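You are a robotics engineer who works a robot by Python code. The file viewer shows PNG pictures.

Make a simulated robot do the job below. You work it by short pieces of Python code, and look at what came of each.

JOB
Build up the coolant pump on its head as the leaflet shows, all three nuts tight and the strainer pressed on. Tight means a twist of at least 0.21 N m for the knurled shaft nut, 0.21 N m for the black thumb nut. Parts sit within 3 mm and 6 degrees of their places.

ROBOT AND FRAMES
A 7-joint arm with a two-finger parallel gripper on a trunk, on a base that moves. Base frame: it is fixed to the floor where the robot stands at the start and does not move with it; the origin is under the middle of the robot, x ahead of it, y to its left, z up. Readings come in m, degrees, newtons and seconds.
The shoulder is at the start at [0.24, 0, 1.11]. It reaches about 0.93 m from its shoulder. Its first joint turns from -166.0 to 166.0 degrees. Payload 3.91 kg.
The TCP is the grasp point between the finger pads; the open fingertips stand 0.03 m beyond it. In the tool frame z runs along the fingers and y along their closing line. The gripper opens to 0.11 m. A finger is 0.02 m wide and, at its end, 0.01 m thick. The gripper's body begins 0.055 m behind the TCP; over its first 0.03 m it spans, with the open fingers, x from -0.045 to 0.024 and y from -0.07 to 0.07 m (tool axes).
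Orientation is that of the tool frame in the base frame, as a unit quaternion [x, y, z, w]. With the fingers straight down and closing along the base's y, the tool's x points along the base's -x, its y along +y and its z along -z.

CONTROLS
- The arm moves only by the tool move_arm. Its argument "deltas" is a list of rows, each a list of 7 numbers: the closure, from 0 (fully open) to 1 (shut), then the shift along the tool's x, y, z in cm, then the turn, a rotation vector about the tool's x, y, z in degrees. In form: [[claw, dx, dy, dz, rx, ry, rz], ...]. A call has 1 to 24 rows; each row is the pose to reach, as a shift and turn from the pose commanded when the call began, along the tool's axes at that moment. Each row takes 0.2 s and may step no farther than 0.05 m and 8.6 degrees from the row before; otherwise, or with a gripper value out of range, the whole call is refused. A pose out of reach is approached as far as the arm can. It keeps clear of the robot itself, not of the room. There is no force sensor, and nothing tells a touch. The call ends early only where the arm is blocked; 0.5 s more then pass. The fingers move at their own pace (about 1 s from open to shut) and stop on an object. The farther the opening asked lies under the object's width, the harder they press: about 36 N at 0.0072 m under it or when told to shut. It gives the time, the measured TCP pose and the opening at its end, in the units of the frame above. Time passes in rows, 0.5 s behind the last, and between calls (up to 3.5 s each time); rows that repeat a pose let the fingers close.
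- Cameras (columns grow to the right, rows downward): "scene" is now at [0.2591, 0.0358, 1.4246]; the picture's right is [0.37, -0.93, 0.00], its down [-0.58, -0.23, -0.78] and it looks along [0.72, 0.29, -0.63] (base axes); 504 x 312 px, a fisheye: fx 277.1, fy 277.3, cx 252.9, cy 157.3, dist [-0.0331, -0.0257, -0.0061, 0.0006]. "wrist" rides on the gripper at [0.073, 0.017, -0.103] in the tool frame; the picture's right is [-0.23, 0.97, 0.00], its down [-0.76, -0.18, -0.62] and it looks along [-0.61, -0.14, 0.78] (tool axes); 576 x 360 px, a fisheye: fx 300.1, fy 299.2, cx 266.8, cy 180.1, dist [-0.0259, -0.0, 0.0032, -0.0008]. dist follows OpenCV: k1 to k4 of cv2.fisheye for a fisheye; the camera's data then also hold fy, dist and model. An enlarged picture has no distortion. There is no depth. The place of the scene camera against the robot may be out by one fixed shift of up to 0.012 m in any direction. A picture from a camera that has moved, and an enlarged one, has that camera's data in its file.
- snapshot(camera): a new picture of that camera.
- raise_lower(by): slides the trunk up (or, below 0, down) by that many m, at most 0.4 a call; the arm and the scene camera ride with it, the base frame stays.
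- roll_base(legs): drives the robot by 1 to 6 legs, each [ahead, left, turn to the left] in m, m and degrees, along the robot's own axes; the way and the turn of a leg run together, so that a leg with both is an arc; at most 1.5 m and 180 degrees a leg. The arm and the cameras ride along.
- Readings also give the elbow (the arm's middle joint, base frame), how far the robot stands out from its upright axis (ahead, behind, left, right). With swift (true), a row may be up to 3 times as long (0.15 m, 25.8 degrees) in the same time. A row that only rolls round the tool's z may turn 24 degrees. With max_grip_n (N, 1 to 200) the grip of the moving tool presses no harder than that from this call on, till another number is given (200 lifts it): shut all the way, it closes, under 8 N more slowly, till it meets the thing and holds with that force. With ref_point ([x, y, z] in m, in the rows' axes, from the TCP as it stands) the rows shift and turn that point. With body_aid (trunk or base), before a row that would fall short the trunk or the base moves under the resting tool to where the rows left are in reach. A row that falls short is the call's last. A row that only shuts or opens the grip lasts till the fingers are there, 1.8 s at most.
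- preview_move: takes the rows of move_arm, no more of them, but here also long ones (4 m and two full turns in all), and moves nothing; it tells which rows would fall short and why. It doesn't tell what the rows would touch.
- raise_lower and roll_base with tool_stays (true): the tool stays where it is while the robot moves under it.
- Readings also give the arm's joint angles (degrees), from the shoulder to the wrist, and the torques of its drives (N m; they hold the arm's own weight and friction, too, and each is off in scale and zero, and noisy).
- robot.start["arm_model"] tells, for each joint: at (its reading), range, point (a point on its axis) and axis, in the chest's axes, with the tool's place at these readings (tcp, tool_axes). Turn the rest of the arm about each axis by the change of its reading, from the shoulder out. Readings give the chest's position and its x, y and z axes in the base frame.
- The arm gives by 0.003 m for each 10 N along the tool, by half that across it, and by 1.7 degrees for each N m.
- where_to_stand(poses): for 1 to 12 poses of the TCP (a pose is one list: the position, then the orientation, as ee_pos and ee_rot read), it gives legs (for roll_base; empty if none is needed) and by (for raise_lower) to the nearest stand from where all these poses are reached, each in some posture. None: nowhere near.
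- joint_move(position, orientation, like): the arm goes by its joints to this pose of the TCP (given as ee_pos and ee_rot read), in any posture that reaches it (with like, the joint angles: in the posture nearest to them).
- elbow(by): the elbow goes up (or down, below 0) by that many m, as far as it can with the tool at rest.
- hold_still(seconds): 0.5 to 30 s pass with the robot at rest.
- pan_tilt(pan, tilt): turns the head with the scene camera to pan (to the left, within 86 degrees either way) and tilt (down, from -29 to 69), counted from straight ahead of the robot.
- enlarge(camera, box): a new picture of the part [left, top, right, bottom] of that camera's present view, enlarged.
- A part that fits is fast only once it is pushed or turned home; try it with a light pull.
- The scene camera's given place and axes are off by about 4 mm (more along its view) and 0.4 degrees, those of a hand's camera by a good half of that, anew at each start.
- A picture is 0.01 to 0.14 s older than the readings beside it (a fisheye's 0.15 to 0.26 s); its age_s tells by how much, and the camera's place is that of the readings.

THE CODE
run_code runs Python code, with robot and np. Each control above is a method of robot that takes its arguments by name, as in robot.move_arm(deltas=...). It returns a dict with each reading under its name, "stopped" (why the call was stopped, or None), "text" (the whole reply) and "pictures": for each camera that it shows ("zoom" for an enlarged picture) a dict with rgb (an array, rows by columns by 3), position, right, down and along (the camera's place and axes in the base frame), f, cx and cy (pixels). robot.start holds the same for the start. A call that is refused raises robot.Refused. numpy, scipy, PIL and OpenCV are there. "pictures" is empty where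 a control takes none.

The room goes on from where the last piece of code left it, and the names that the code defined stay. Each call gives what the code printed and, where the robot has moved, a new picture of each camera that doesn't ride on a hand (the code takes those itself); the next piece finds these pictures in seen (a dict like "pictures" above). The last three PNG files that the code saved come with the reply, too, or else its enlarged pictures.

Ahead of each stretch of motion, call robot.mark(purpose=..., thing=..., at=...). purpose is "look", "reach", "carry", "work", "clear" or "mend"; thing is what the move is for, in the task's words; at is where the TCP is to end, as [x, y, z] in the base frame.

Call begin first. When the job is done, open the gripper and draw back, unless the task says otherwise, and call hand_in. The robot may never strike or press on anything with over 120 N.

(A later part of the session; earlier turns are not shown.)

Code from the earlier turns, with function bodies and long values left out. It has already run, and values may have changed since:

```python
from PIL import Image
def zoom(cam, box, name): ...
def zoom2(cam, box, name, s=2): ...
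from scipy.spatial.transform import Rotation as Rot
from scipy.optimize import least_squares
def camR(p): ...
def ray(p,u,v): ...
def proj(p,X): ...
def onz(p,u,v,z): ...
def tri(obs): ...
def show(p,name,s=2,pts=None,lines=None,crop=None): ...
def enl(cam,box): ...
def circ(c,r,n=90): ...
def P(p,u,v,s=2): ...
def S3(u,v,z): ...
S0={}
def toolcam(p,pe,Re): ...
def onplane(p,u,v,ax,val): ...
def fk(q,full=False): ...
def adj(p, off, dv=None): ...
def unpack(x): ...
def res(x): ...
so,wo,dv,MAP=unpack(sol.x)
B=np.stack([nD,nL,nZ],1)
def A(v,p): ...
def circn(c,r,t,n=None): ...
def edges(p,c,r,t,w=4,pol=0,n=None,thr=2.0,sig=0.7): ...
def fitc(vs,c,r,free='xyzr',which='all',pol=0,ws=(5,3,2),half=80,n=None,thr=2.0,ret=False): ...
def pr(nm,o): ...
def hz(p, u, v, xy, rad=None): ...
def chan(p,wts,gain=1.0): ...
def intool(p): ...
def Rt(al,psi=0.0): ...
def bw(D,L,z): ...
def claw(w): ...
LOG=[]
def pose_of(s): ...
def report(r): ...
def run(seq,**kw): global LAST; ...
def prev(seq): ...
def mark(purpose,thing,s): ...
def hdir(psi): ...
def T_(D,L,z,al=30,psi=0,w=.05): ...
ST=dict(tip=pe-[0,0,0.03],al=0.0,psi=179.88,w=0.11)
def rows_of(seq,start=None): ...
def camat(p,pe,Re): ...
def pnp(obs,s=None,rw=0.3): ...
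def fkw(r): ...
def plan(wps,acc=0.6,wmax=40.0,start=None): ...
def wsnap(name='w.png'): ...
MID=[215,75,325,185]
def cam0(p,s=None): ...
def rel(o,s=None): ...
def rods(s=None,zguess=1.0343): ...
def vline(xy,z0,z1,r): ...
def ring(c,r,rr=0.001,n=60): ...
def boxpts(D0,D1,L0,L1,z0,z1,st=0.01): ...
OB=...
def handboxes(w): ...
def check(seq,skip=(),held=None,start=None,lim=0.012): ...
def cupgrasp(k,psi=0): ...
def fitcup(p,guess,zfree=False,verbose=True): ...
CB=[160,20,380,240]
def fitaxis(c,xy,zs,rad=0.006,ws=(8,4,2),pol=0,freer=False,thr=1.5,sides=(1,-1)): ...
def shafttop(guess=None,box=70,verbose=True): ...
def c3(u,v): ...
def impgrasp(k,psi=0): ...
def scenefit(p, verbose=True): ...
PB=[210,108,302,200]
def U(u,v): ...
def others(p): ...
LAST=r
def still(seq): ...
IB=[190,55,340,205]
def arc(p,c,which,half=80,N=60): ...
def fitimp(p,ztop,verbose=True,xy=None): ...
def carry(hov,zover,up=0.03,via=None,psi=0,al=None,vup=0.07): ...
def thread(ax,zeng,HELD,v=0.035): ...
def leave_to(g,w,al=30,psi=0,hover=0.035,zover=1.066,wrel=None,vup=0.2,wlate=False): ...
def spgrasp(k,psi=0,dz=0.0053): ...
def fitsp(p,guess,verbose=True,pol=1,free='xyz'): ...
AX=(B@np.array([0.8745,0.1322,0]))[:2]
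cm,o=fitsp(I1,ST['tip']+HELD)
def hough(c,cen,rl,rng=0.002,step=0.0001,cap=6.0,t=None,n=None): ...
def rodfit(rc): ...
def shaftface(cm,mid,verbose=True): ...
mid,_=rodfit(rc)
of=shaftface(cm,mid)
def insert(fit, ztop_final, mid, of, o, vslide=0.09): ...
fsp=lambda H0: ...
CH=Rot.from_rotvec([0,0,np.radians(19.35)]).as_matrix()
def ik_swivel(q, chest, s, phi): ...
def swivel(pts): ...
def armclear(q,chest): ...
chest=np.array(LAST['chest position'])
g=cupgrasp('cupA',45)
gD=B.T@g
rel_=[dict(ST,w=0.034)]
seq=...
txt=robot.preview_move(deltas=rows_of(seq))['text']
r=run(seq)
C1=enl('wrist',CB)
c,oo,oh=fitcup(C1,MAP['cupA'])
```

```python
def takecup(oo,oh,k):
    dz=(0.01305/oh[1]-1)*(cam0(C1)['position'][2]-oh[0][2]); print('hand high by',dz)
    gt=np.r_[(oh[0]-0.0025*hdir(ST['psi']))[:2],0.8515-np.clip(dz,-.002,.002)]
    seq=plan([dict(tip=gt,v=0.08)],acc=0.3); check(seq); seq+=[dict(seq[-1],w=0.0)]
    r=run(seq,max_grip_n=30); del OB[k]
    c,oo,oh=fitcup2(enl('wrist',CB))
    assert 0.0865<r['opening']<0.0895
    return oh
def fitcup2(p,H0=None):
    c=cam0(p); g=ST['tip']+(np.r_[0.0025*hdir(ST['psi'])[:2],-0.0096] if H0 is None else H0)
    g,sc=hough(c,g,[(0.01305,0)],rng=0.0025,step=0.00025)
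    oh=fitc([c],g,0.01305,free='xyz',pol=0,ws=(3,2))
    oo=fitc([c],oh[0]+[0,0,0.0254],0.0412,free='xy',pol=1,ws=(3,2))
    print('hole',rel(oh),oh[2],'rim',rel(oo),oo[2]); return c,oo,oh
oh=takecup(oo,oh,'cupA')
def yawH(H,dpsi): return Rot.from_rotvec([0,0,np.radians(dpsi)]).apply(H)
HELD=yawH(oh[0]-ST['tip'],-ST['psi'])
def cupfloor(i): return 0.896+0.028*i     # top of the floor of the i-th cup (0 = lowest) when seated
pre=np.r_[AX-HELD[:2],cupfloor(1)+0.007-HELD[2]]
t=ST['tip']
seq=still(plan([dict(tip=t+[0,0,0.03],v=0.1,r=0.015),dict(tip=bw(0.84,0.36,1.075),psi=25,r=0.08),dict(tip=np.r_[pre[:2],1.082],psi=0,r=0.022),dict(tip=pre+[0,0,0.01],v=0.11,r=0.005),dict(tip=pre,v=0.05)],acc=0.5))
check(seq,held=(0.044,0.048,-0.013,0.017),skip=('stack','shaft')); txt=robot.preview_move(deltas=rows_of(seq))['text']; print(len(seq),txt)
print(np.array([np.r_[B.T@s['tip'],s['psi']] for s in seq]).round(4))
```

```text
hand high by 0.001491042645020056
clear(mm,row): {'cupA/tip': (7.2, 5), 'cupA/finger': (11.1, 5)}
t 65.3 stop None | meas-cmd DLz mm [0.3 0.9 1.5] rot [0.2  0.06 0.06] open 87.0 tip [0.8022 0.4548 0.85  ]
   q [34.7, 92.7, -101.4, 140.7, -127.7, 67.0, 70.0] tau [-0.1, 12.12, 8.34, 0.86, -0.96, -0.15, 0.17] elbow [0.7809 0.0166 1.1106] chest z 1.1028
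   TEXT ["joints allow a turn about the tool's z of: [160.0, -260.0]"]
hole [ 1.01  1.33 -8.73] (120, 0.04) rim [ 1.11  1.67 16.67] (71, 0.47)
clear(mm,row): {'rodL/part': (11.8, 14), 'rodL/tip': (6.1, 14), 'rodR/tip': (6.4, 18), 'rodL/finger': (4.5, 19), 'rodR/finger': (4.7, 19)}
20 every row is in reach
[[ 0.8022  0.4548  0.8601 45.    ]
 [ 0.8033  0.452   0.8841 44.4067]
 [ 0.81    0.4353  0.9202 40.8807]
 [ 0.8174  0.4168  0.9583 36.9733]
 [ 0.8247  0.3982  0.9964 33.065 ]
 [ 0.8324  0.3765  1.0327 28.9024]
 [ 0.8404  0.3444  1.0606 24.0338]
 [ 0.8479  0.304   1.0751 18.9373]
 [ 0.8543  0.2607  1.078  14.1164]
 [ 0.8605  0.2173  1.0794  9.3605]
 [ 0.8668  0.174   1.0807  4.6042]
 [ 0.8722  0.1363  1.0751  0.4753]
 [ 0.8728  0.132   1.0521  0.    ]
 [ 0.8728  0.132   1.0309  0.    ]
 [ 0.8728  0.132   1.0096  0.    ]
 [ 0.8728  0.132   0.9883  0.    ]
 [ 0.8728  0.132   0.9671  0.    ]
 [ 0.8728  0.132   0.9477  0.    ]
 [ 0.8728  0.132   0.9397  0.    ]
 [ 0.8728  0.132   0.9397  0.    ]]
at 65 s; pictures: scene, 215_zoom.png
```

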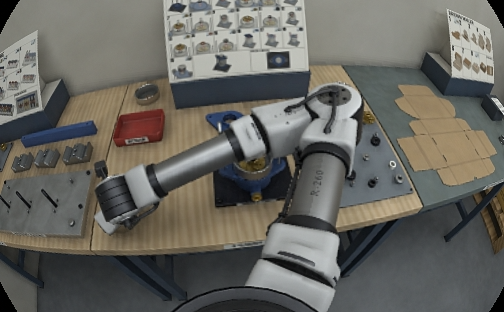

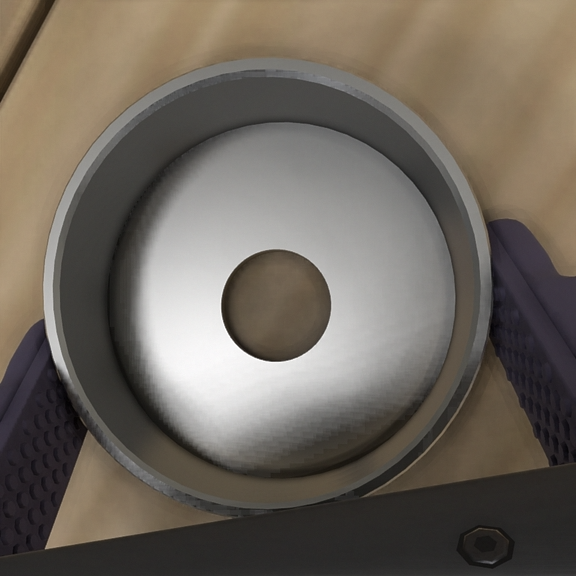

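```python
mark('carry','stage cup',dict(seq[-1],tip=pre-[0,0,0.007])); r=run(seq)
def cupalign(i):
    I2=enl('wrist',CB); c,oo,oh=fitcup2(I2,HELD)
    cm=cam0(enl('wrist',MID))
    x,inf=fitaxis(cm,AX,np.linspace(0.935+0.028*(i-1)+0.004,1.0,60) if i<3 else np.linspace(0.992,1.003,30),ws=(24,8,2)); print('axis',(B.T@(np.r_[x[:2],0]-ST['tip']*[1,1,0])*1e3)[:2],inf)
    g,sc=hough(cm,np.r_[x[:2],0.903+0.028*i],[(0.00724,0),(0.01,0)],rng=0.001); print('spacer',rel((g,)),sc)
    show(cm,'z1.png',s=1.5,lines=[proj(cm,circ(oh[0],oh[1])),proj(cm,circ(g,0.00724)),proj(cm,circ(np.r_[x[:2],g[2]],0.006))])
    return oh,x,g
oh,x,gsp=cupalign(1)
```

```text
t 69.5 stop None | meas-cmd DLz mm [ 0.7 -1.  -1.6] rot [0.25 0.16 0.2 ] open 87.0 tip [0.8728 0.132  0.9397]
   q [83.8, 89.8, -82.6, 143.3, -111.7, 78.2, 61.2] tau [0.5, 12.07, 10.23, -1.34, -1.14, -0.51, 0.17] elbow [ 0.5364 -0.1617  1.1032] chest z 1.1036
   TEXT ["joints allow a turn about the tool's z of: [130.0, -140.0]"]
hole [ 1.72  0.23 -8.65] (102, 0.08) rim [ 1.9   0.08 16.75] (83, 0.34)
axis [1.0202 0.3256] (107, 0.5)
spacer [ 0.83  0.39 -8.73] (5.74, 5.28)
at 69 s; pictures: scene, z1.png
```

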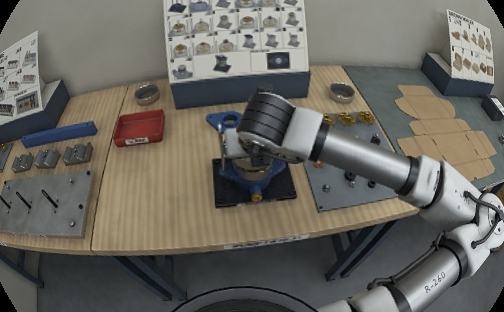

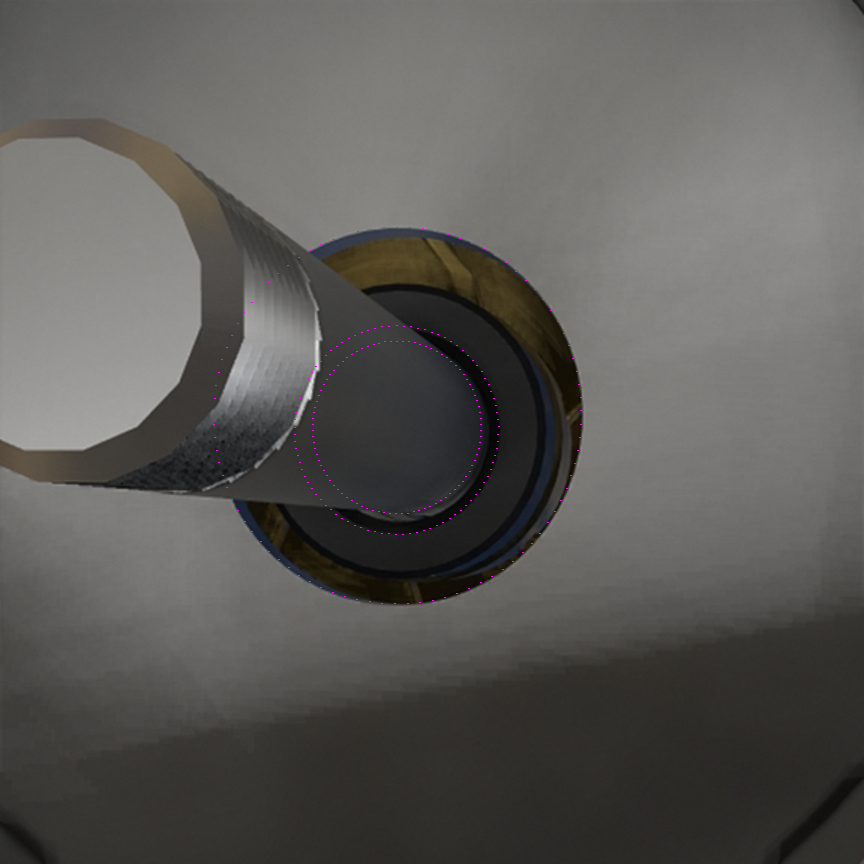

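```python
def seatcup(oh,x,down=0.0072):
    t1=ST['tip']+np.r_[x[:2]-oh[0][:2],0]
    run(still(plan([dict(tip=t1-[0,0,0.0015],v=0.02,r=0.001),dict(tip=t1-[0,0,down],v=0.015)],acc=0.2)))
    c,oo,oh=fitcup2(enl('wrist',CB),HELD)
    cw=cam0(wsnap(None)); u,v=proj(cw,np.r_[AX,1.019]); hb=max(30,300*0.011/np.linalg.norm(cw['position']-np.r_[AX,1.019]))
    ct=cam0(enl('wrist',[u-hb,v-hb,u+hb,v+hb])); best=None
    for z in np.arange(1.013,1.0231,0.0005):
        g,sc=hough(ct,np.r_[AX,z],[(0.00492,0)],rng=0.002,step=0.0001)
        if best is None or sc[0]>best[1][0]: best=(g,sc)
    o=fitc([ct],best[0],0.00492,free='xyz',pol=0,ws=(3,2)); print('shaft top',B.T@o[0],o[2],'cup floor below it by %.1f'%((o[0][2]-oh[0][2])*1e3))
    show(ct,'z1.png',s=1,lines=[proj(ct,circ(o[0],o[1]))])
seatcup(oh,x); print('expected',(1.019-cupfloor(1))*1e3)
```

```text
t 70.8 stop None | meas-cmd DLz mm [ 0.7 -0.   1.3] rot [ 0.28 -0.1   0.35] open 87.0 tip [0.8721 0.1321 0.9325]
   q [83.9, 89.3, -83.8, 143.6, -113.1, 77.9, 61.4] tau [0.38, 11.13, 8.85, -0.51, -0.59, -0.33, 0.17] elbow [ 0.5366 -0.1621  1.1047] chest z 1.1036
   TEXT ["joints allow a turn about the tool's z of: [130.0, -130.0]"]
hole [ 1.73  0.22 -8.66] (108, 0.09) rim [ 1.9   0.07 16.74] (80, 0.31)
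shaft top [0.8739 0.1322 1.0185] (103, 0.43) cup floor below it by 94.7
expected 94.99999999999986
at 71 s; pictures: scene, z1.png
```

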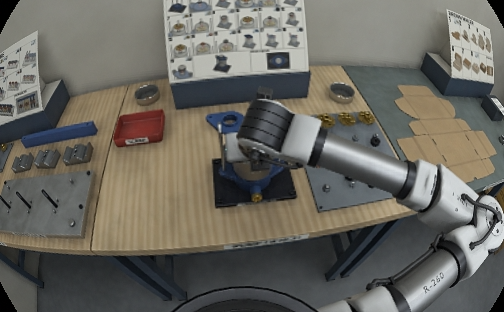

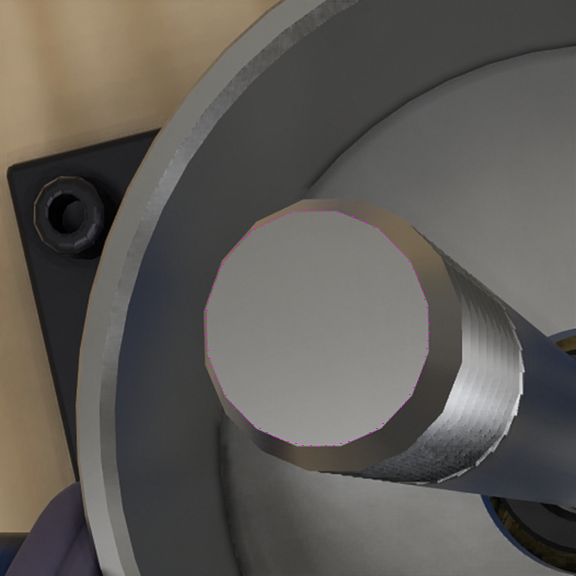

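```python
def leavecup(g,w,al=30,psi=0,hover=0.035):
    rel_=[dict(ST,w=0.094)]; t0=ST['tip']; far=np.r_[(g+0.12*(t0-g))[:2],1.05]
    wps=[dict(tip=t0+[0,0,0.05],v=0.12,r=0.01)] if t0[2]<0.98 else [dict(tip=t0+[0,0,0.04],v=0.12,r=0.01)]
    wps+=[dict(tip=np.r_[t0[:2],1.074],w=w,r=0.028),dict(tip=far,al=al,psi=psi*.9,r=0.10),dict(tip=g+[0,0,hover+0.012],psi=psi,r=0.01),dict(tip=g+[0,0,hover],v=0.06)]
    return rel_,still(plan(wps,start=rel_[-1]))
def impgrasp(k,psi=0): return np.r_[MAP[k][:2],0.8704-0.003]+0.0038*hdir(psi)
OB['stack']=ring([*AX,0.9495],0.0435)
g=impgrasp('imp2'); rel_,seq=leavecup(g,0.034); check(seq,start=rel_[-1]); print(len(seq))
mark('clear','stage cup',dict(ST,tip=np.r_[ST['tip'][:2],1.06])); r=run(rel_)
mark('reach','impeller',dict(seq[-1],tip=g)); r=run(seq)
H=enl('wrist',IB); c,od,oc=fitimp(H,0.8704,xy=MAP['imp2'][:2]); show(c,'z1.png',s=1.5,lines=[proj(c,circ(a[0],a[1])) for a in(od,oc)])
SP=enl('scene',PB); show(SP,'z2.png',s=1.5)
```

```text
clear(mm,row): {'rodL/tip': (3.0, 1), 'rodL/finger': (3.8, 2), 'rodR/tip': (3.5, 1), 'rodR/finger': (3.9, 2), 'stack/tip': (2.4, 1), 'stack/finger': (9.0, 1), 'shaft/tip': (10.6, 3)}
16
t 71.8 stop None | meas-cmd DLz mm [-0.7  1.4  0.2] rot [ 0.17 -0.19 -0.15] open 94.0 tip [0.8721 0.1321 0.9325]
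   q [83.9, 89.3, -84.0, 143.9, -113.7, 78.2, 62.3] tau [0.43, 11.3, 8.85, -1.0, -0.67, -0.3, 0.05] elbow [ 0.538  -0.1614  1.104 ] chest z 1.1036
   TEXT ["joints allow a turn about the tool's z of: [130.0, -130.0]"]
t 75.4 stop None | meas-cmd DLz mm [ 1.8  2.7 -1.2] rot [ 0.06 -0.37  0.08] open 33.1 tip [ 1.0428 -0.1089  0.9024]
   q [78.4, 81.0, -81.6, 92.1, -105.3, 68.9, 12.9] tau [-0.13, 18.54, 11.07, 0.98, -0.26, -0.51, 0.11] elbow [ 0.5692 -0.149   1.0552] chest z 1.106
   TEXT ["joints allow a turn about the tool's z of: [190.0, -180.0]"]
disc [1.015  0.2431 0.8584] d=57.90 (65, 0.12)
[ -4.9   -0.73 -43.97]
chamfer [1.0151 0.2431 0.8723] d=14.43 (109, 0.07)
[ -4.76  -0.73 -30.07]
at 75 s; pictures: scene, z1.png, z2.png
```

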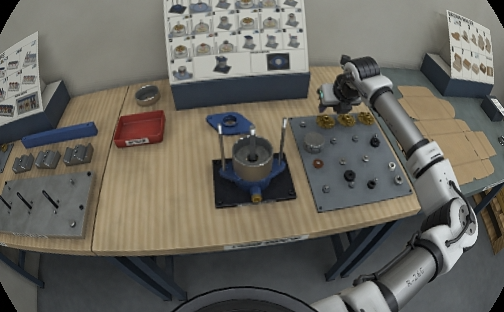

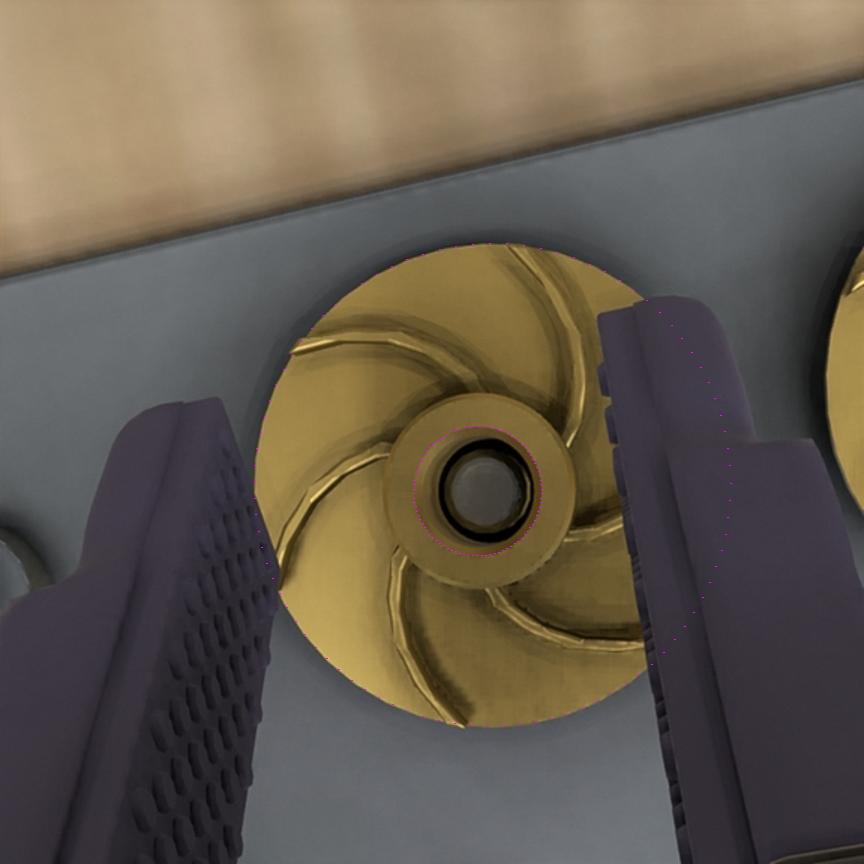

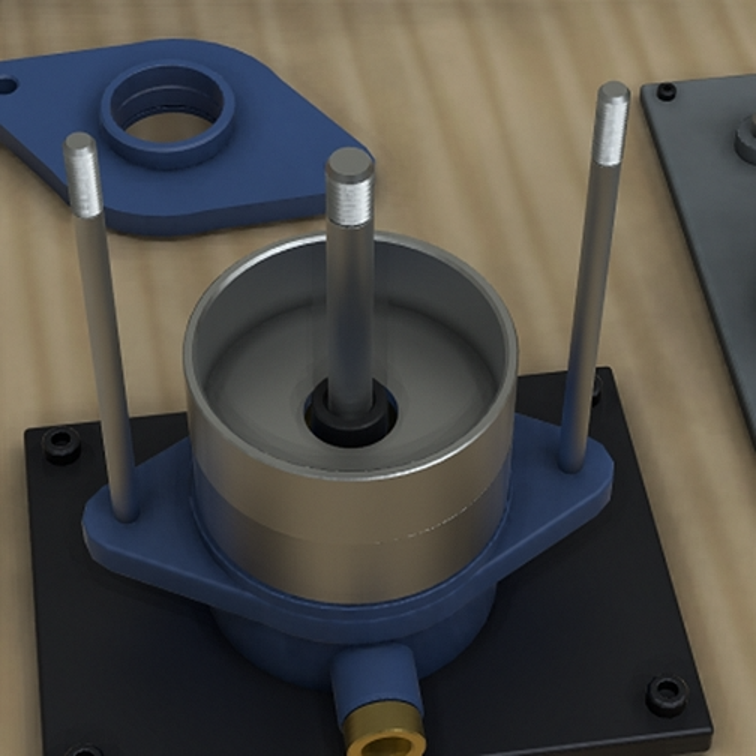

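```python
def takeimp(oc,k):
    global HELD
    gt=oc[0]-[0,0,0.0033]+0.0038*hdir(ST['psi'])
    seq=plan([dict(tip=gt+[0,0,0.012],v=0.1,r=0.005),dict(tip=gt,v=0.04)],acc=0.3); seq+=[dict(seq[-1],w=0.0)]
    r=run(seq,max_grip_n=25); del OB[k]
    c,od,oc=fitimp(enl('wrist',IB),ST['tip'][2]+0.003); HELD=oc[0]-ST['tip']
    assert 0.0205<r['opening']<0.0225 and HELD[2]>0.0018 and np.linalg.norm((od[0]-oc[0])[:2])<0.0005
    hov=np.r_[AX-HELD[:2],1.019+0.007+0.016-HELD[2]]
    seq=carry(hov,1.075); check(seq,held=(0.011,0.03,-0.013,0.004),skip=('imp3','imp4','strainer'))
    return seq,hov
def atshaft_imp():
    c,od,oc=fitimp(enl('wrist',IB),ST['tip'][2]+HELD[2]); cm=cam0(enl('wrist',MID)); mid,_=rodfit(rods()); of=shaftface(cm,mid)
    show(cm,'z1.png',s=2,crop=(130,190,400,450),lines=[proj(cm,circ(a[0],a[1])) for a in(oc,of)])
    return mid,of,oc
seq,hov=takeimp(oc,'imp2')
mark('carry','impeller',dict(ST,tip=np.r_[hov[:2],0.944])); r=run(seq)
mid,of,oc=atshaft_imp()
```

```text
t 77.5 stop None | meas-cmd DLz mm [ 0.3  1.1 -0.1] rot [0.24 0.08 0.11] open 20.5 tip [ 1.0418 -0.1097  0.869 ]
   q [78.8, 78.7, -83.9, 91.4, -107.0, 66.9, 12.1] tau [0.29, 17.54, 10.89, 0.73, -0.26, -0.54, 0.1] elbow [ 0.5668 -0.146   1.0382] chest z 1.106
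   TEXT ["joints allow a turn about the tool's z of: [190.0, -180.0]"]
disc [1.0161 0.2436 0.8577] d=57.90 (63, 0.14)
[ -2.74   0.12 -11.28]
chamfer [1.0161 0.2436 0.8716] d=14.42 (113, 0.07)
[-2.75  0.09  2.62]
Traceback (most recent call last):
  File "code66", line 16, in <module>
    seq,hov=takeimp(oc,'imp2')
            ~~~~~~~^^^^^^^^^^^
  File "code66", line 8, in takeimp
    assert 0.0205<r['opening']<0.0225 and HELD[2]>0.0018 and np.linalg.norm((od[0]-oc[0])[:2])<0.0005
           ^^^^^^^^^^^^^^^^^^^^^^^^^^^^^^^^^^^^^^^^^^^^^^^^^^^^^^^^^^^^^^^^^^^^^^^^^^^^^^^^^^^^^^^^^^
AssertionError
at 78 s; pictures: scene, 233_zoom.png
```

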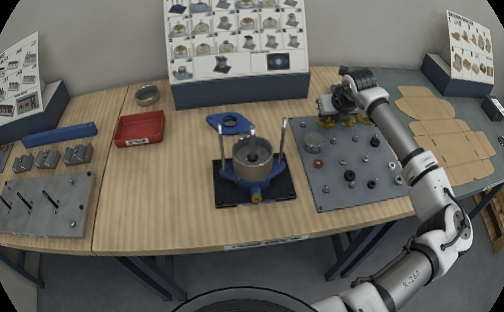

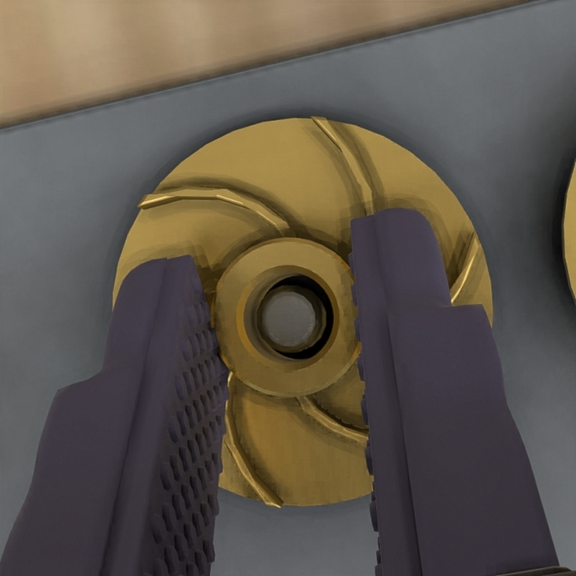

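```python
def takeimp(oc,k):
    global HELD
    gt=oc[0]-[0,0,0.0038]+0.0042*hdir(ST['psi'])
    seq=plan([dict(tip=gt+[0,0,0.012],v=0.1,r=0.005),dict(tip=gt,v=0.04)],acc=0.3); seq+=[dict(seq[-1],w=0.0)]
    r=run(seq,max_grip_n=25); del OB[k]
    c,od,oc=fitimp(enl('wrist',IB),ST['tip'][2]+0.003); HELD=oc[0]-ST['tip']
    assert 0.0195<r['opening']<0.0225 and HELD[2]>0.0018 and np.linalg.norm((od[0]-oc[0])[:2])<0.0005
    hov=np.r_[AX-HELD[:2],1.019+0.007+0.016-HELD[2]]
    seq=carry(hov,1.075); check(seq,held=(0.011,0.03,-0.013,0.004),skip=('imp3','imp4','strainer'))
    return seq,hov
hov=np.r_[AX-HELD[:2],1.019+0.007+0.016-HELD[2]]
seq=carry(hov,1.075); check(seq,held=(0.011,0.03,-0.013,0.004))
mark('carry','impeller',dict(ST,tip=np.r_[hov[:2],0.944])); r=run(seq)
mid,of,oc=atshaft_imp()
```

```text
clear(mm,row): {'shaft/part': (4.4, 14)}
t 80.7 stop None | meas-cmd DLz mm [-0.4  0.9  0.8] rot [ 0.04  0.   -0.06] open 20.5 tip [0.8773 0.1321 1.0394]
   q [81.1, 97.5, -66.3, 136.6, -92.7, 84.3, 58.0] tau [0.13, 11.37, 9.21, -3.36, -0.78, -0.36, 0.11] elbow [ 0.5509 -0.1546  1.1639] chest z 1.1046
   TEXT ["joints allow a turn about the tool's z of: [110.0, -230.0]"]
disc [0.7803 0.4166 1.028 ] d=57.90 (63, 0.18)
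[ -2.69   0.14 -11.33]
chamfer [0.7802 0.4165 1.0419] d=14.42 (116, 0.07)
[-2.73  0.1   2.57]
rods: mid [0.8751 0.1317 1.0327] yaw 0.03 [(120, 0.34), (120, 0.29)]
face [0.8751 0.1317 1.0174] (8.44, 6.69)
at 81 s; pictures: scene, z1.png
```

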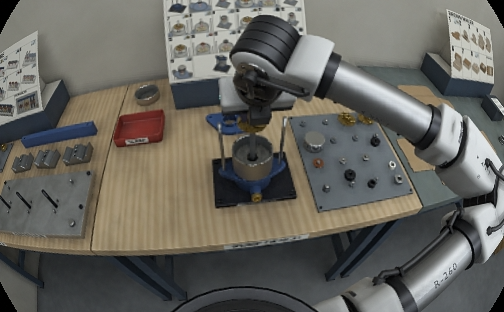

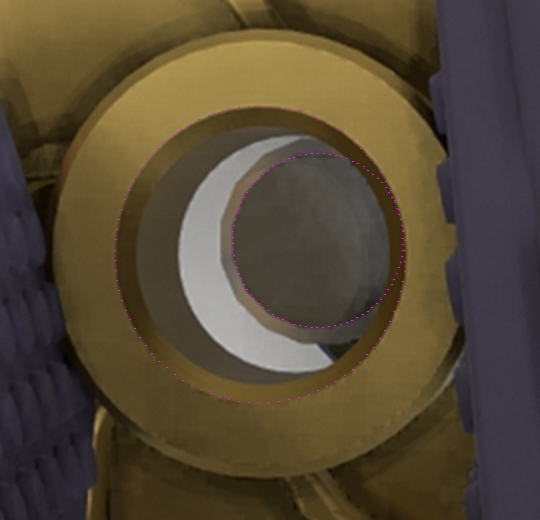

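```python
fimp=lambda H0: fitimp(enl('wrist',IB),ST['tip'][2]+H0[2],xy=(ST['tip']+H0)[:2])[2][0]
insert(fimp,0.891+0.056+0.0006,mid,of,oc)
def topz():
    cw=cam0(wsnap(None)); u,v=proj(cw,np.r_[AX,1.019]); hb=max(30,300*0.011/np.linalg.norm(cw['position']-np.r_[AX,1.019]))
    ct=cam0(enl('wrist',[u-hb,v-hb,u+hb,v+hb])); best=None
    for z in np.arange(1.013,1.0251,0.001):
        g,sc=hough(ct,np.r_[AX,z],[(0.00492,0)],rng=0.0024,step=0.00012)
        if best is None or sc[0]>best[1][0]: best=(g,sc)
    o=fitc([ct],best[0],0.00492,free='xyz',pol=0,ws=(3,2)); print('shaft top',B.T@o[0],o[2],'held top in map z %.4f'%(1.019-(o[0][2]-(ST['tip']+HELD)[2])))
    return o[0]
topz()
```

```text
t 82.0 stop None | meas-cmd DLz mm [-1.9  1.7  1.2] rot [0.01 0.01 0.05] open 20.5 tip [0.8779 0.1316 1.0139]
   q [81.4, 95.9, -70.1, 138.2, -96.5, 82.8, 58.8] tau [0.01, 12.02, 8.7, -2.56, -0.84, -0.44, 0.16] elbow [ 0.5468 -0.1549  1.1507] chest z 1.1046
   TEXT ["joints allow a turn about the tool's z of: [110.0, -230.0]"]
disc [0.7808 0.4163 1.0026] d=57.90 (62, 0.16)
[ -2.88   0.1  -11.25]
chamfer [0.781  0.4163 1.0165] d=14.40 (113, 0.06)
[-2.72  0.1   2.65]
shift in hand 0.04 mm
clear(mm,row): {}
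t 83.5 stop None | meas-cmd DLz mm [-0.7 -0.8  2.2] rot [0.01 0.01 0.05] open 20.5 tip [0.8779 0.1316 0.9437]
   q [82.2, 91.4, -81.7, 141.2, -108.5, 78.9, 60.9] tau [-0.95, 11.68, 9.44, -1.36, -0.63, -0.62, 0.15] elbow [ 0.5428 -0.1599  1.1172] chest z 1.1046
   TEXT ["joints allow a turn about the tool's z of: [130.0, -170.0]"]
disc [0.7808 0.4162 0.9324] d=57.90 (62, 0.16)
[ -2.88   0.08 -11.25]
chamfer [0.781  0.4163 0.9463] d=14.40 (76, 0.13)
[-2.71  0.06  2.65]
shift in hand 0.09 mm
shaft top [0.8749 0.1312 1.0154] (112, 0.35) held top in map z 0.9499
at 84 s; pictures: scene, 243_zoom.png, 245_zoom.png, 247_zoom.png
```

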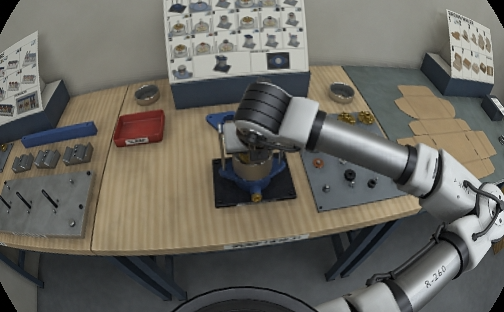

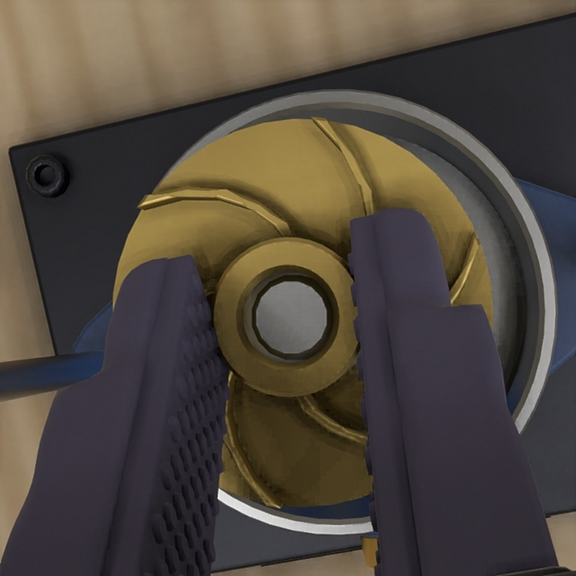

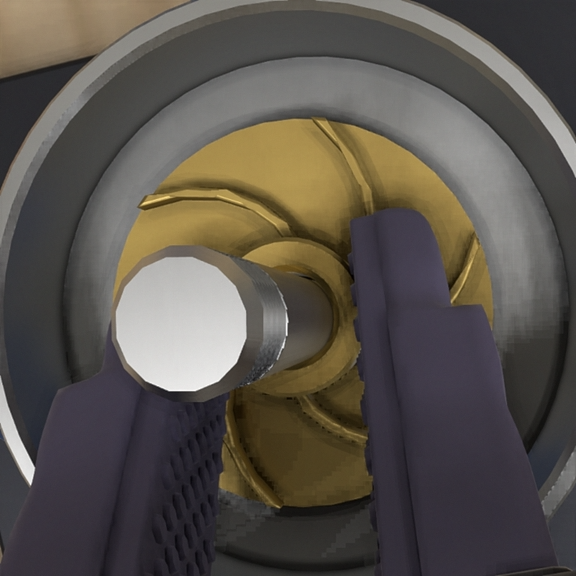

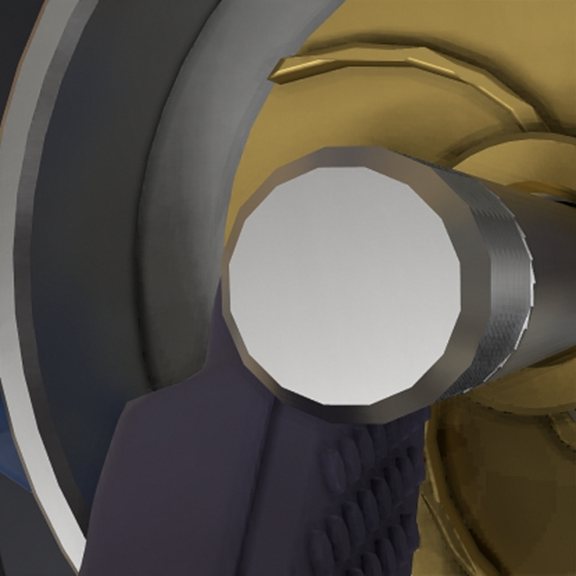

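```python
MAP['white'][2]=0.8583
g=spgrasp('white')
rel_,seq=leave_to(g,0.034); check(seq,start=rel_[-1]); print(len(seq))
mark('clear','impeller',dict(ST,tip=np.r_[ST['tip'][:2],1.06])); r=run(rel_)
mark('reach','white sleeve',dict(seq[-1],tip=g)); r=run(seq)
H=enl('wrist',MID); c=cam0(H)
g0,sc=hough(c,MAP['white'],[(0.0105,-.0005),(0.00724,0)],rng=0.003)
oo=pr('outer',fitc([c],g0-[0,0,.0005],0.0105,free='xyz',pol=-1,ws=(4,2))); print(rel(oo))
c,o=fitsp(H,oo[0]+[0,0,.0005],pol=0); show(c,'z1.png',s=1.5,lines=[proj(c,circ(a[0],a[1])) for a in(oo,o)])
SP=enl('scene',PB); cs=scenefit(SP); O=[]
for nm,z,r_,wh in [('hub top',0.947,0.0105,'near'),('disc',0.9325,0.029,'all'),('rim',0.9505,0.0445,'all')]:
    O.append(pr(nm,fitc([cs],[*MAP['shaft'][:2],z],r_,free='z',pol=0,ws=(4,2),which=wh)))
show(cs,'z2.png',s=3,crop=(110,90,370,380),lines=[proj(cs,circ(a[0],a[1])) for a in O])
```

```text
clear(mm,row): {'shaft/tip': (10.9, 1), 'shaft/finger': (11.0, 1)}
17
t 84.3 stop None | meas-cmd DLz mm [-0.6  3.2  1.2] rot [0.01 0.01 0.05] open 34.4 tip [0.8779 0.1316 0.9437]
   q [82.0, 91.4, -81.7, 141.2, -108.5, 78.9, 61.1] tau [0.46, 11.59, 8.81, -1.23, -0.7, -0.28, 0.11] elbow [ 0.5458 -0.1568  1.1184] chest z 1.1046
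   TEXT ["joints allow a turn about the tool's z of: [130.0, -170.0]"]
t 88.0 stop None | meas-cmd DLz mm [2.8 1.7 0.4] rot [0.01 0.01 0.05] open 34.4 tip [ 0.8537 -0.2489  0.888 ]
   q [105.9, 72.9, -76.6, 99.3, -99.6, 76.0, -10.8] tau [0.7, 15.75, 10.12, 2.35, -0.09, -0.65, 0.11] elbow [ 0.4009 -0.1488  1.0048] chest z 1.1026
   TEXT ["joints allow a turn about the tool's z of: [190.0, -160.0]"]
outer [0.884  0.0488 0.8587] d=21.00 (110, 0.11)
[ -4.11  -0.18 -29.32]
chamfer [0.884  0.0488 0.8592] d=14.48 (112, 0.07)
[ -4.11  -0.15 -28.84]
scene fit 5 [ 0.3  0.1 -0.9  0.3 -0.5 -0.2  0.4  0.2  0.6 -0.4]
hub top [0.7801 0.416  0.9445] d=21.00 (58, 0.13)
disc [0.7801 0.416  0.9323] d=58.00 (97, 0.32)
rim [0.7801 0.416  0.9504] d=89.00 (102, 0.44)
at 88 s; pictures: scene, z1.png, z2.png
```

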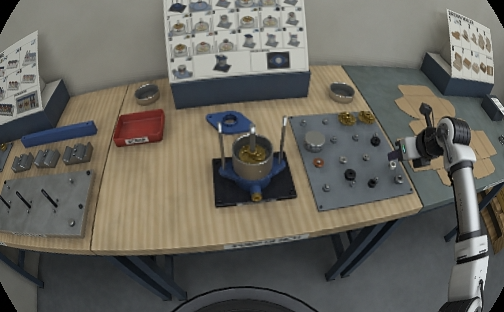

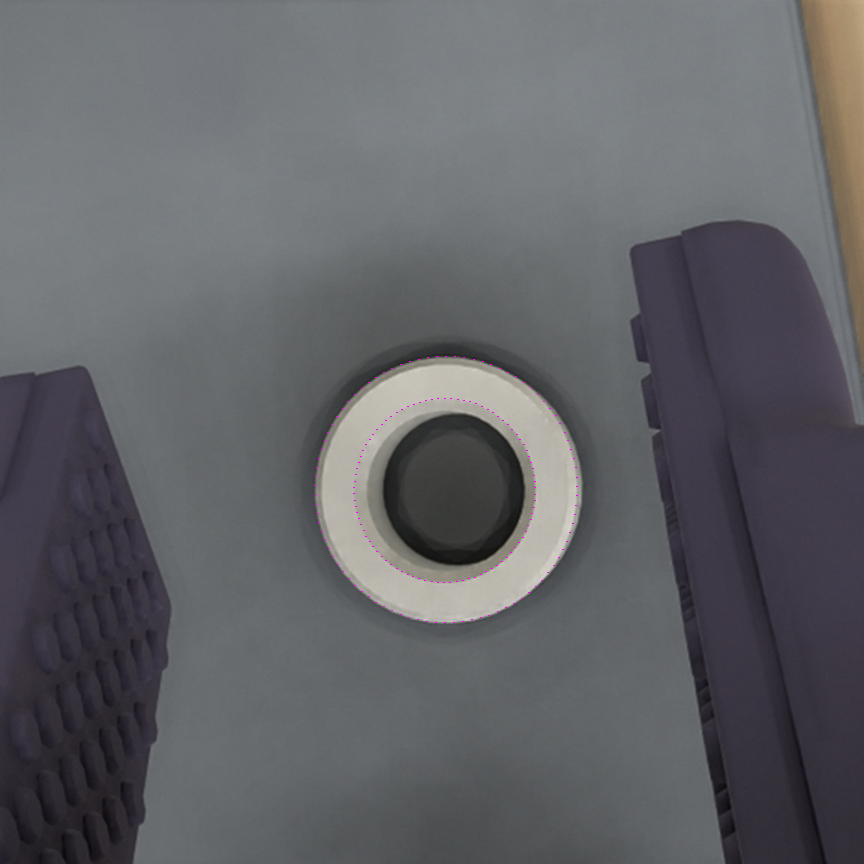

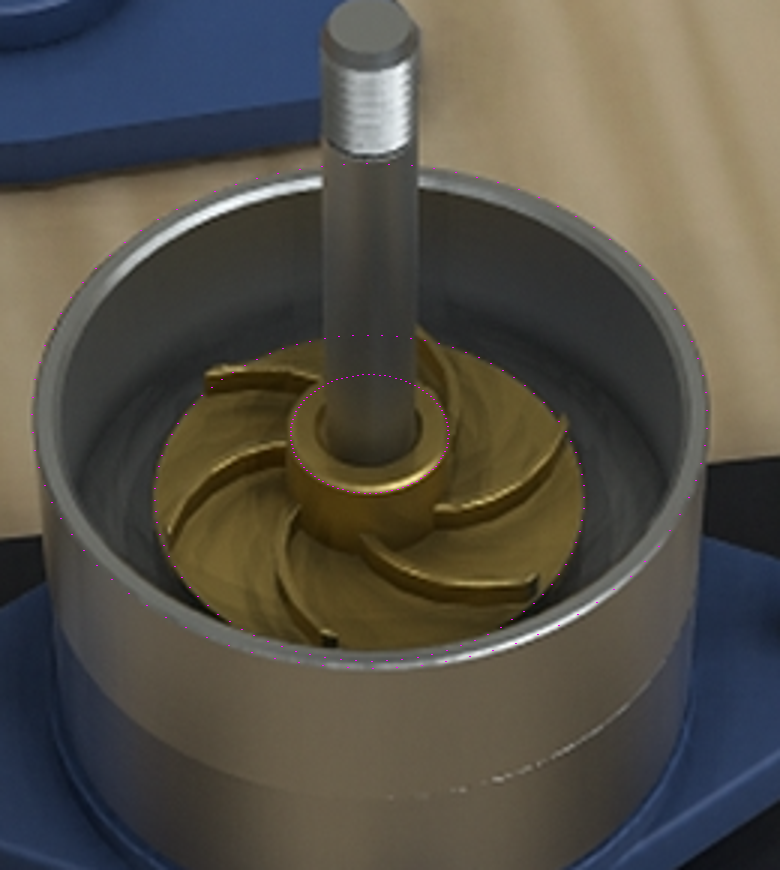

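```python
def takesp(o,k,pol=1,dz=0.0052):
    global HELD
    gt=o[0]-[0,0,dz]+0.0032*hdir(ST['psi'])
    seq=plan([dict(tip=gt+[0,0,0.012],v=0.1,r=0.005),dict(tip=gt,v=0.04)],acc=0.3); check(seq); seq+=[dict(seq[-1],w=0.0)]
    r=run(seq,max_grip_n=20); del OB[k]
    G=enl('wrist',MID); g0,sc=hough(cam0(G),ST['tip']-0.0032*hdir(ST['psi'])+[0,0,dz],[(0.00724,0),(0.01,0)],rng=0.002); c,o=fitsp(G,g0,pol=pol); HELD=yawH(o[0]-ST['tip'],-ST['psi'])
    assert 0.0185<r['opening']<0.022 and o[2][0]>85
    return np.r_[AX-HELD[:2],1.019+0.007+0.012-HELD[2]]
def atshaft_sp(pol=1):
    cm,o=fitsp(enl('wrist',MID),ST['tip']+HELD,pol=pol); mid,_=rodfit(rods()); of=shaftface(cm,mid)
    show(cm,'z1.png',s=2,crop=(130,190,400,450),lines=[proj(cm,circ(a[0],a[1])) for a in(o,of)])
    return mid,of,o
hov=takesp(o,'white',pol=0)
seq=carry(hov,1.07); check(seq,held=(0.0105,0.0105,-0.007,0.007))
mark('carry','white sleeve',dict(ST,tip=np.r_[hov[:2],0.954])); r=run(seq)
mid,of,o=atshaft_sp(0)
```

```text
clear(mm,row): {'white/tip': (6.4, 4)}
t 90.3 stop None | meas-cmd DLz mm [-0.1  0.7 -0.3] rot [ 0.04  0.   -0.06] open 20.2 tip [ 0.8528 -0.2491  0.854 ]
   q [106.9, 70.3, -79.4, 99.0, -102.0, 73.6, -12.1] tau [0.19, 16.23, 10.87, 2.04, 0.01, -0.59, 0.1] elbow [ 0.4004 -0.1434  0.986 ] chest z 1.1026
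   TEXT ["joints allow a turn about the tool's z of: [190.0, -160.0]"]
chamfer [0.8847 0.0492 0.8591] d=14.48 (110, 0.13)
[-2.35  0.13  5.14]
clear(mm,row): {'shaft/part': (3.9, 16), 'shaft/tip': (10.7, 16)}
t 94.1 stop None | meas-cmd DLz mm [-0.5  2.8  0.4] rot [ 0.04  0.   -0.06] open 20.2 tip [0.8768 0.1321 1.0329]
   q [81.1, 97.3, -67.5, 137.2, -93.9, 83.7, 58.6] tau [-0.44, 12.34, 9.05, -2.99, -0.6, -0.23, 0.19] elbow [ 0.55   -0.1526  1.1641] chest z 1.1066
   TEXT ["joints allow a turn about the tool's z of: [110.0, -230.0]"]
chamfer [0.7802 0.4166 1.038 ] d=14.48 (100, 0.09)
[-2.31  0.14  5.12]
rods: mid [0.8742 0.1308 1.0346] yaw 0.03 [(120, 0.21), (120, 0.22)]
face [0.8742 0.1308 1.0193] (6.31, 5.01)
at 94 s; pictures: scene, z1.png
```

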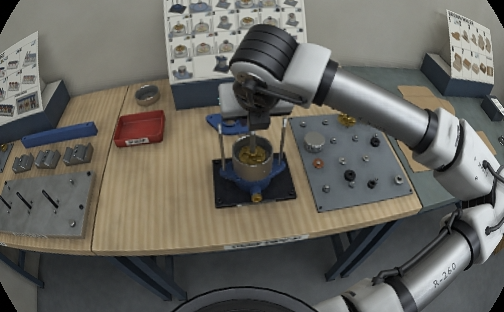

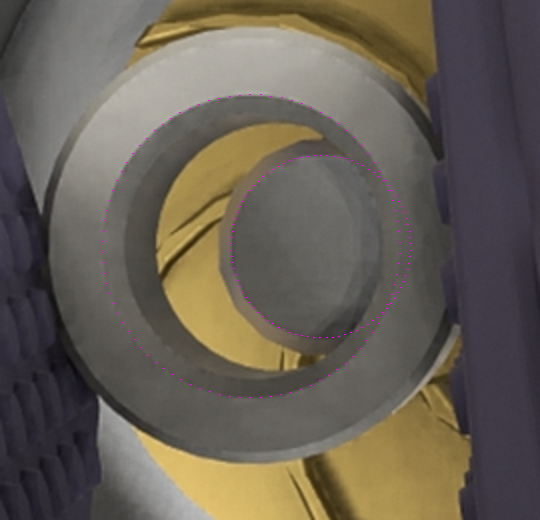

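```python
fsw=lambda H0: fitsp(enl('wrist',MID),ST['tip']+H0,pol=0)[1][0]
insert(fsw,0.891+0.068-0.0005,mid,of,o)
topz()
Image.fromarray(wsnap(None)['rgb']).save('w.png')
chest=np.array(LAST['chest position']); q0=np.array(LAST['joint angles'])
for k,psi in[('cupD',-25),('cupD',-35),('cupC',12),('cupC',20)]:
    for phi in(-15,10,50,80):
        s=dict(tip=cupgrasp(k,psi),al=32,psi=psi); q=ik_swivel(np.array([50,80,-80,50,-100,70,40.]),chest,s,phi); print(k,psi,phi,q.round(0),armclear(q,chest))
```

```text
t 95.2 stop None | meas-cmd DLz mm [1.1 2.2 1.1] rot [ 0.04  0.   -0.06] open 20.2 tip [0.8765 0.1306 1.0132]
   q [81.7, 95.9, -70.4, 138.5, -96.9, 82.5, 58.9] tau [0.12, 11.68, 8.72, -2.71, -0.71, -0.3, 0.15] elbow [ 0.5496 -0.1543  1.1567] chest z 1.1065
   TEXT ["joints allow a turn about the tool's z of: [110.0, -230.0]"]
chamfer [0.7804 0.4151 1.0183] d=14.48 (96, 0.11)
[-2.3   0.14  5.12]
shift in hand 0.01 mm
clear(mm,row): {}
t 96.7 stop None | meas-cmd DLz mm [0.1 0.8 0.7] rot [ 0.04  0.   -0.06] open 20.2 tip [0.8765 0.1306 0.9539]
   q [82.4, 92.0, -80.3, 141.1, -106.9, 79.1, 60.5] tau [1.04, 11.58, 8.63, -1.84, -0.75, 0.17, 0.12] elbow [ 0.5458 -0.157   1.1223] chest z 1.1065
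   TEXT ["joints allow a turn about the tool's z of: [120.0, -180.0]"]
chamfer [0.7804 0.4151 0.9592] d=14.48 (75, 0.11)
[-2.3   0.15  5.3 ]
shift in hand 0.18 mm
shaft top [0.8744 0.1309 1.0168] (105, 0.35) held top in map z 0.9612
cupD -25 -15 [  54.   80.  -78.   47. -116.   61.   19.] (np.float64(0.196), array([ 0.701, -0.075,  1.05 ]))
cupD -25 10 [  54.   90. -101.   47.  -94.   52.   22.] (np.float64(0.204), array([ 0.703, -0.078,  1.098]))
cupD -25 50 [  46.  103. -139.   47.  -53.   36.   16.] (np.float64(0.199), array([ 0.728, -0.048,  1.164]))
cupD -25 80 [  35.  109. -169.   47.  -10.   30.   -2.] (np.float64(0.182), array([ 0.756, -0.004,  1.188]))
cupD -35 -15 [  52.   80.  -78.   47. -122.   64.   32.] (np.float64(0.182), array([ 0.71 , -0.067,  1.05 ]))
cupD -35 10 [  52.   90. -101.   47. -101.   55.   37.] (np.float64(0.191), array([ 0.712, -0.071,  1.098]))
cupD -35 50 [  44.  103. -139.   47.  -62.   39.   34.] (np.float64(0.188), array([ 0.735, -0.04 ,  1.164]))
cupD -35 80 [  33.  109. -169.   47.  -22.   31.   18.] (np.float64(0.172), array([0.762, 0.005, 1.188]))
cupC 12 -15 [  -1.   81.  -77.   35. -120.   61.   27.] (np.float64(0.055), array([0.82 , 0.234, 1.059]))
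cupC 12 10 [  -1.   89. -101.   35.  -97.   54.   30.] (np.float64(0.073), array([0.823, 0.234, 1.092]))
cupC 12 50 [  -7.   99. -140.   35.  -57.   42.   26.] (np.float64(0.124), array([0.818, 0.259, 1.136]))
cupC 12 80 [ -15.  103. -170.   35.  -19.   37.   15.] (np.float64(0.159), array([0.808, 0.294, 1.153]))
cupC 20 -15 [   0.   81.  -77.   36. -114.   59.   17.] (np.float64(0.045), array([0.821, 0.224, 1.059]))
cupC 20 10 [   0.   89. -101.   36.  -92.   52.   19.] (np.float64(0.066), array([0.824, 0.224, 1.092]))
cupC 20 50 [  -6.   99. -140.   36.  -50.   41.   13.] (np.float64(0.118), array([0.82 , 0.25 , 1.137]))
cupC 20 80 [ -14.  103. -170.   36.  -11.   36.    0.] (np.float64(0.153), array([0.811, 0.285, 1.154]))
at 97 s; pictures: scene, w.png
```

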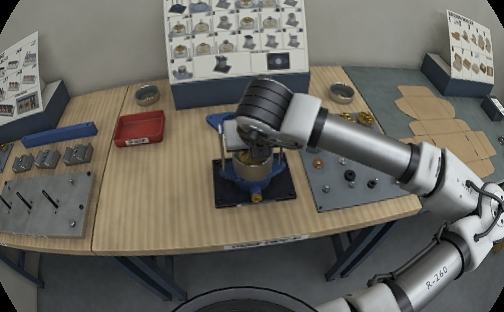

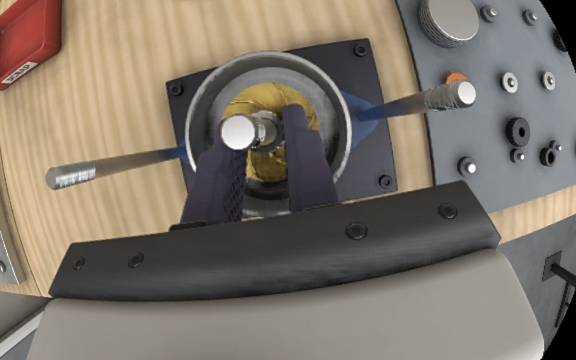

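```python
cl=A('S0',S0['leaf'])
bl=B.T@onz(*P(cl,183,926),0.838); br=B.T@onz(*P(cl,913,944),0.838); print('stand foot',bl,br)
def onB(p,u,v,ax,val):
    d=B.T@ray(*P(p,u,v)); o=B.T@np.array(p['position']); return o+d*(val-o[ax])/d[ax]
Df=(bl[0]+br[0])/2
print('stand top',onB(cl,150,772,0,Df),onB(cl,921,790,0,Df))
a=onB(cl,142,764,0,Df+0.002); b=onB(cl,906,778,0,Df+0.002); print('board foot',a,b)
print('board top',onB(cl,125,182,1,a[1]),onB(cl,925,190,1,b[1]))
SL=enl('scene',[105,60,215,170]); show(SL,'z1.png',s=1.5)
cc=A('S0',S0['cupC'])
for u,v in[(12,415),(82,310),(330,313),(275,425)]: print('tray',B.T@onz(cc,u,v,0.868))
print('wall',B.T@onz(cc,200,174,0.838))
```

```text
stand foot [1.1764 0.3359 0.838 ] [ 1.1764 -0.0926  0.838 ]
stand top [1.1764 0.3344 0.9377] [ 1.1764 -0.092   0.937 ]
board foot [1.1784 0.3388 0.9415] [ 1.1784 -0.0836  0.943 ]
board top [1.329  0.3388 1.2024] [ 1.3426 -0.0836  1.2002]
tray [1.0441 0.5043 0.868 ]
tray [1.1493 0.5131 0.868 ]
tray [1.1526 0.3717 0.868 ]
tray [1.0413 0.3639 0.868 ]
wall [1.3739 0.5402 0.838 ]
at 97 s; pictures: z1.png
```

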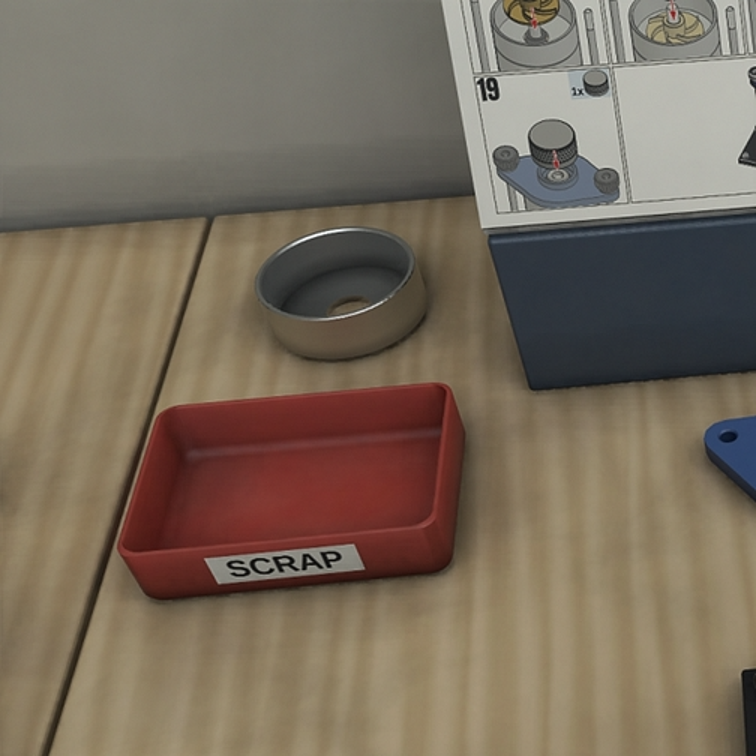

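```python
OB['stand']=boxpts(1.176,1.36,-0.094,0.337,0.84,0.939)
uu,ll=np.meshgrid(np.linspace(0,1,32),np.linspace(-0.094,0.34,45)); OB['board']=np.c_[np.stack([1.177+0.157*uu.ravel(),ll.ravel(),0.94+0.262*uu.ravel()],1)@B.T,np.full(uu.size,0.002)]
OB['tray']=boxpts(1.04,1.155,0.362,0.515,0.84,0.872)
g=cupgrasp('cupD',-18); gD=B.T@g
rel_=[dict(ST,w=0.034)]
seq=still(plan([dict(tip=np.r_[ST['tip'][:2],1.068],r=0.03),dict(tip=bw(0.94,0.04,1.068),al=31,psi=-5,r=0.03),dict(tip=bw(gD[0]-0.03,gD[1]+0.005,1.03),al=32,psi=-17,w=0.104,r=0.09),dict(tip=g+[0,0,0.057],psi=-18,r=0.01),dict(tip=g+[0,0,0.045],v=0.06)],start=rel_[-1]))
down=plan([dict(tip=g)],start=seq[-1])
check(seq+down,start=rel_[-1],lim=0.04,skip=('shaft','stack','headring')); txt=robot.preview_move(deltas=rows_of(seq+down))['text']; print(len(seq),txt)
assert txt=='every row is in reach'
mark('clear','white sleeve',dict(ST,tip=np.r_[ST['tip'][:2],1.06])); r=run(rel_)
mark('reach','stage cup',dict(seq[-1],tip=g)); r=run(seq)
C1=enl('wrist',CB); c,oo,oh=fitcup(C1,np.r_[MAP['cupD'][:2],0.8685]); show(c,'z1.png',s=1,lines=[proj(c,circ(a[0],a[1])) for a in(oo,oh)])
SP=enl('scene',PB); show(SP,'z2.png',s=1.5)
```

```text
clear(mm,row): {'rodL/tip': (34.4, 1), 'rodL/finger': (29.5, 2), 'rodL/body': (17.2, 1), 'rodR/tip': (26.4, 4), 'rodR/finger': (27.1, 2), 'rodR/body': (17.2, 1), 'cupD/tip': (7.5, 20), 'cupD/finger': (11.7, 21)}
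18 every row is in reach
t 97.5 stop None | meas-cmd DLz mm [0.  0.6 0.6] rot [ 0.12 -0.01  0.08] open 33.9 tip [0.8765 0.1306 0.9539]
   q [82.5, 91.9, -80.2, 141.1, -106.9, 79.1, 60.5] tau [-0.25, 12.37, 8.4, -1.52, -0.65, -0.24, 0.13] elbow [ 0.5434 -0.1603  1.1243] chest z 1.1066
   TEXT ["joints allow a turn about the tool's z of: [120.0, -180.0]"]
t 101.3 stop None | meas-cmd DLz mm [0.5 1.3 0.7] rot [-0.01  0.07  0.28] open 103.8 tip [ 1.1656 -0.2117  0.8965]
   q [54.8, 85.9, -81.6, 46.1, -103.8, 61.8, 9.6] tau [0.7, 23.97, 7.85, 0.99, -0.34, -0.6, 0.12] elbow [ 0.6976 -0.0798  1.0814] chest z 1.1027
   TEXT ["joints allow a turn about the tool's z of: [160.0, -180.0]"]
rim [1.1712 0.19   0.8681] d=87.49 (120, 0.17)
[  1.86  -0.13 -28.4 ]
hole [1.1713 0.1902 0.8419] d=25.67 (120, 0.04)
[  1.99   0.02 -54.6 ]
at 101 s; pictures: scene, z1.png, z2.png
```

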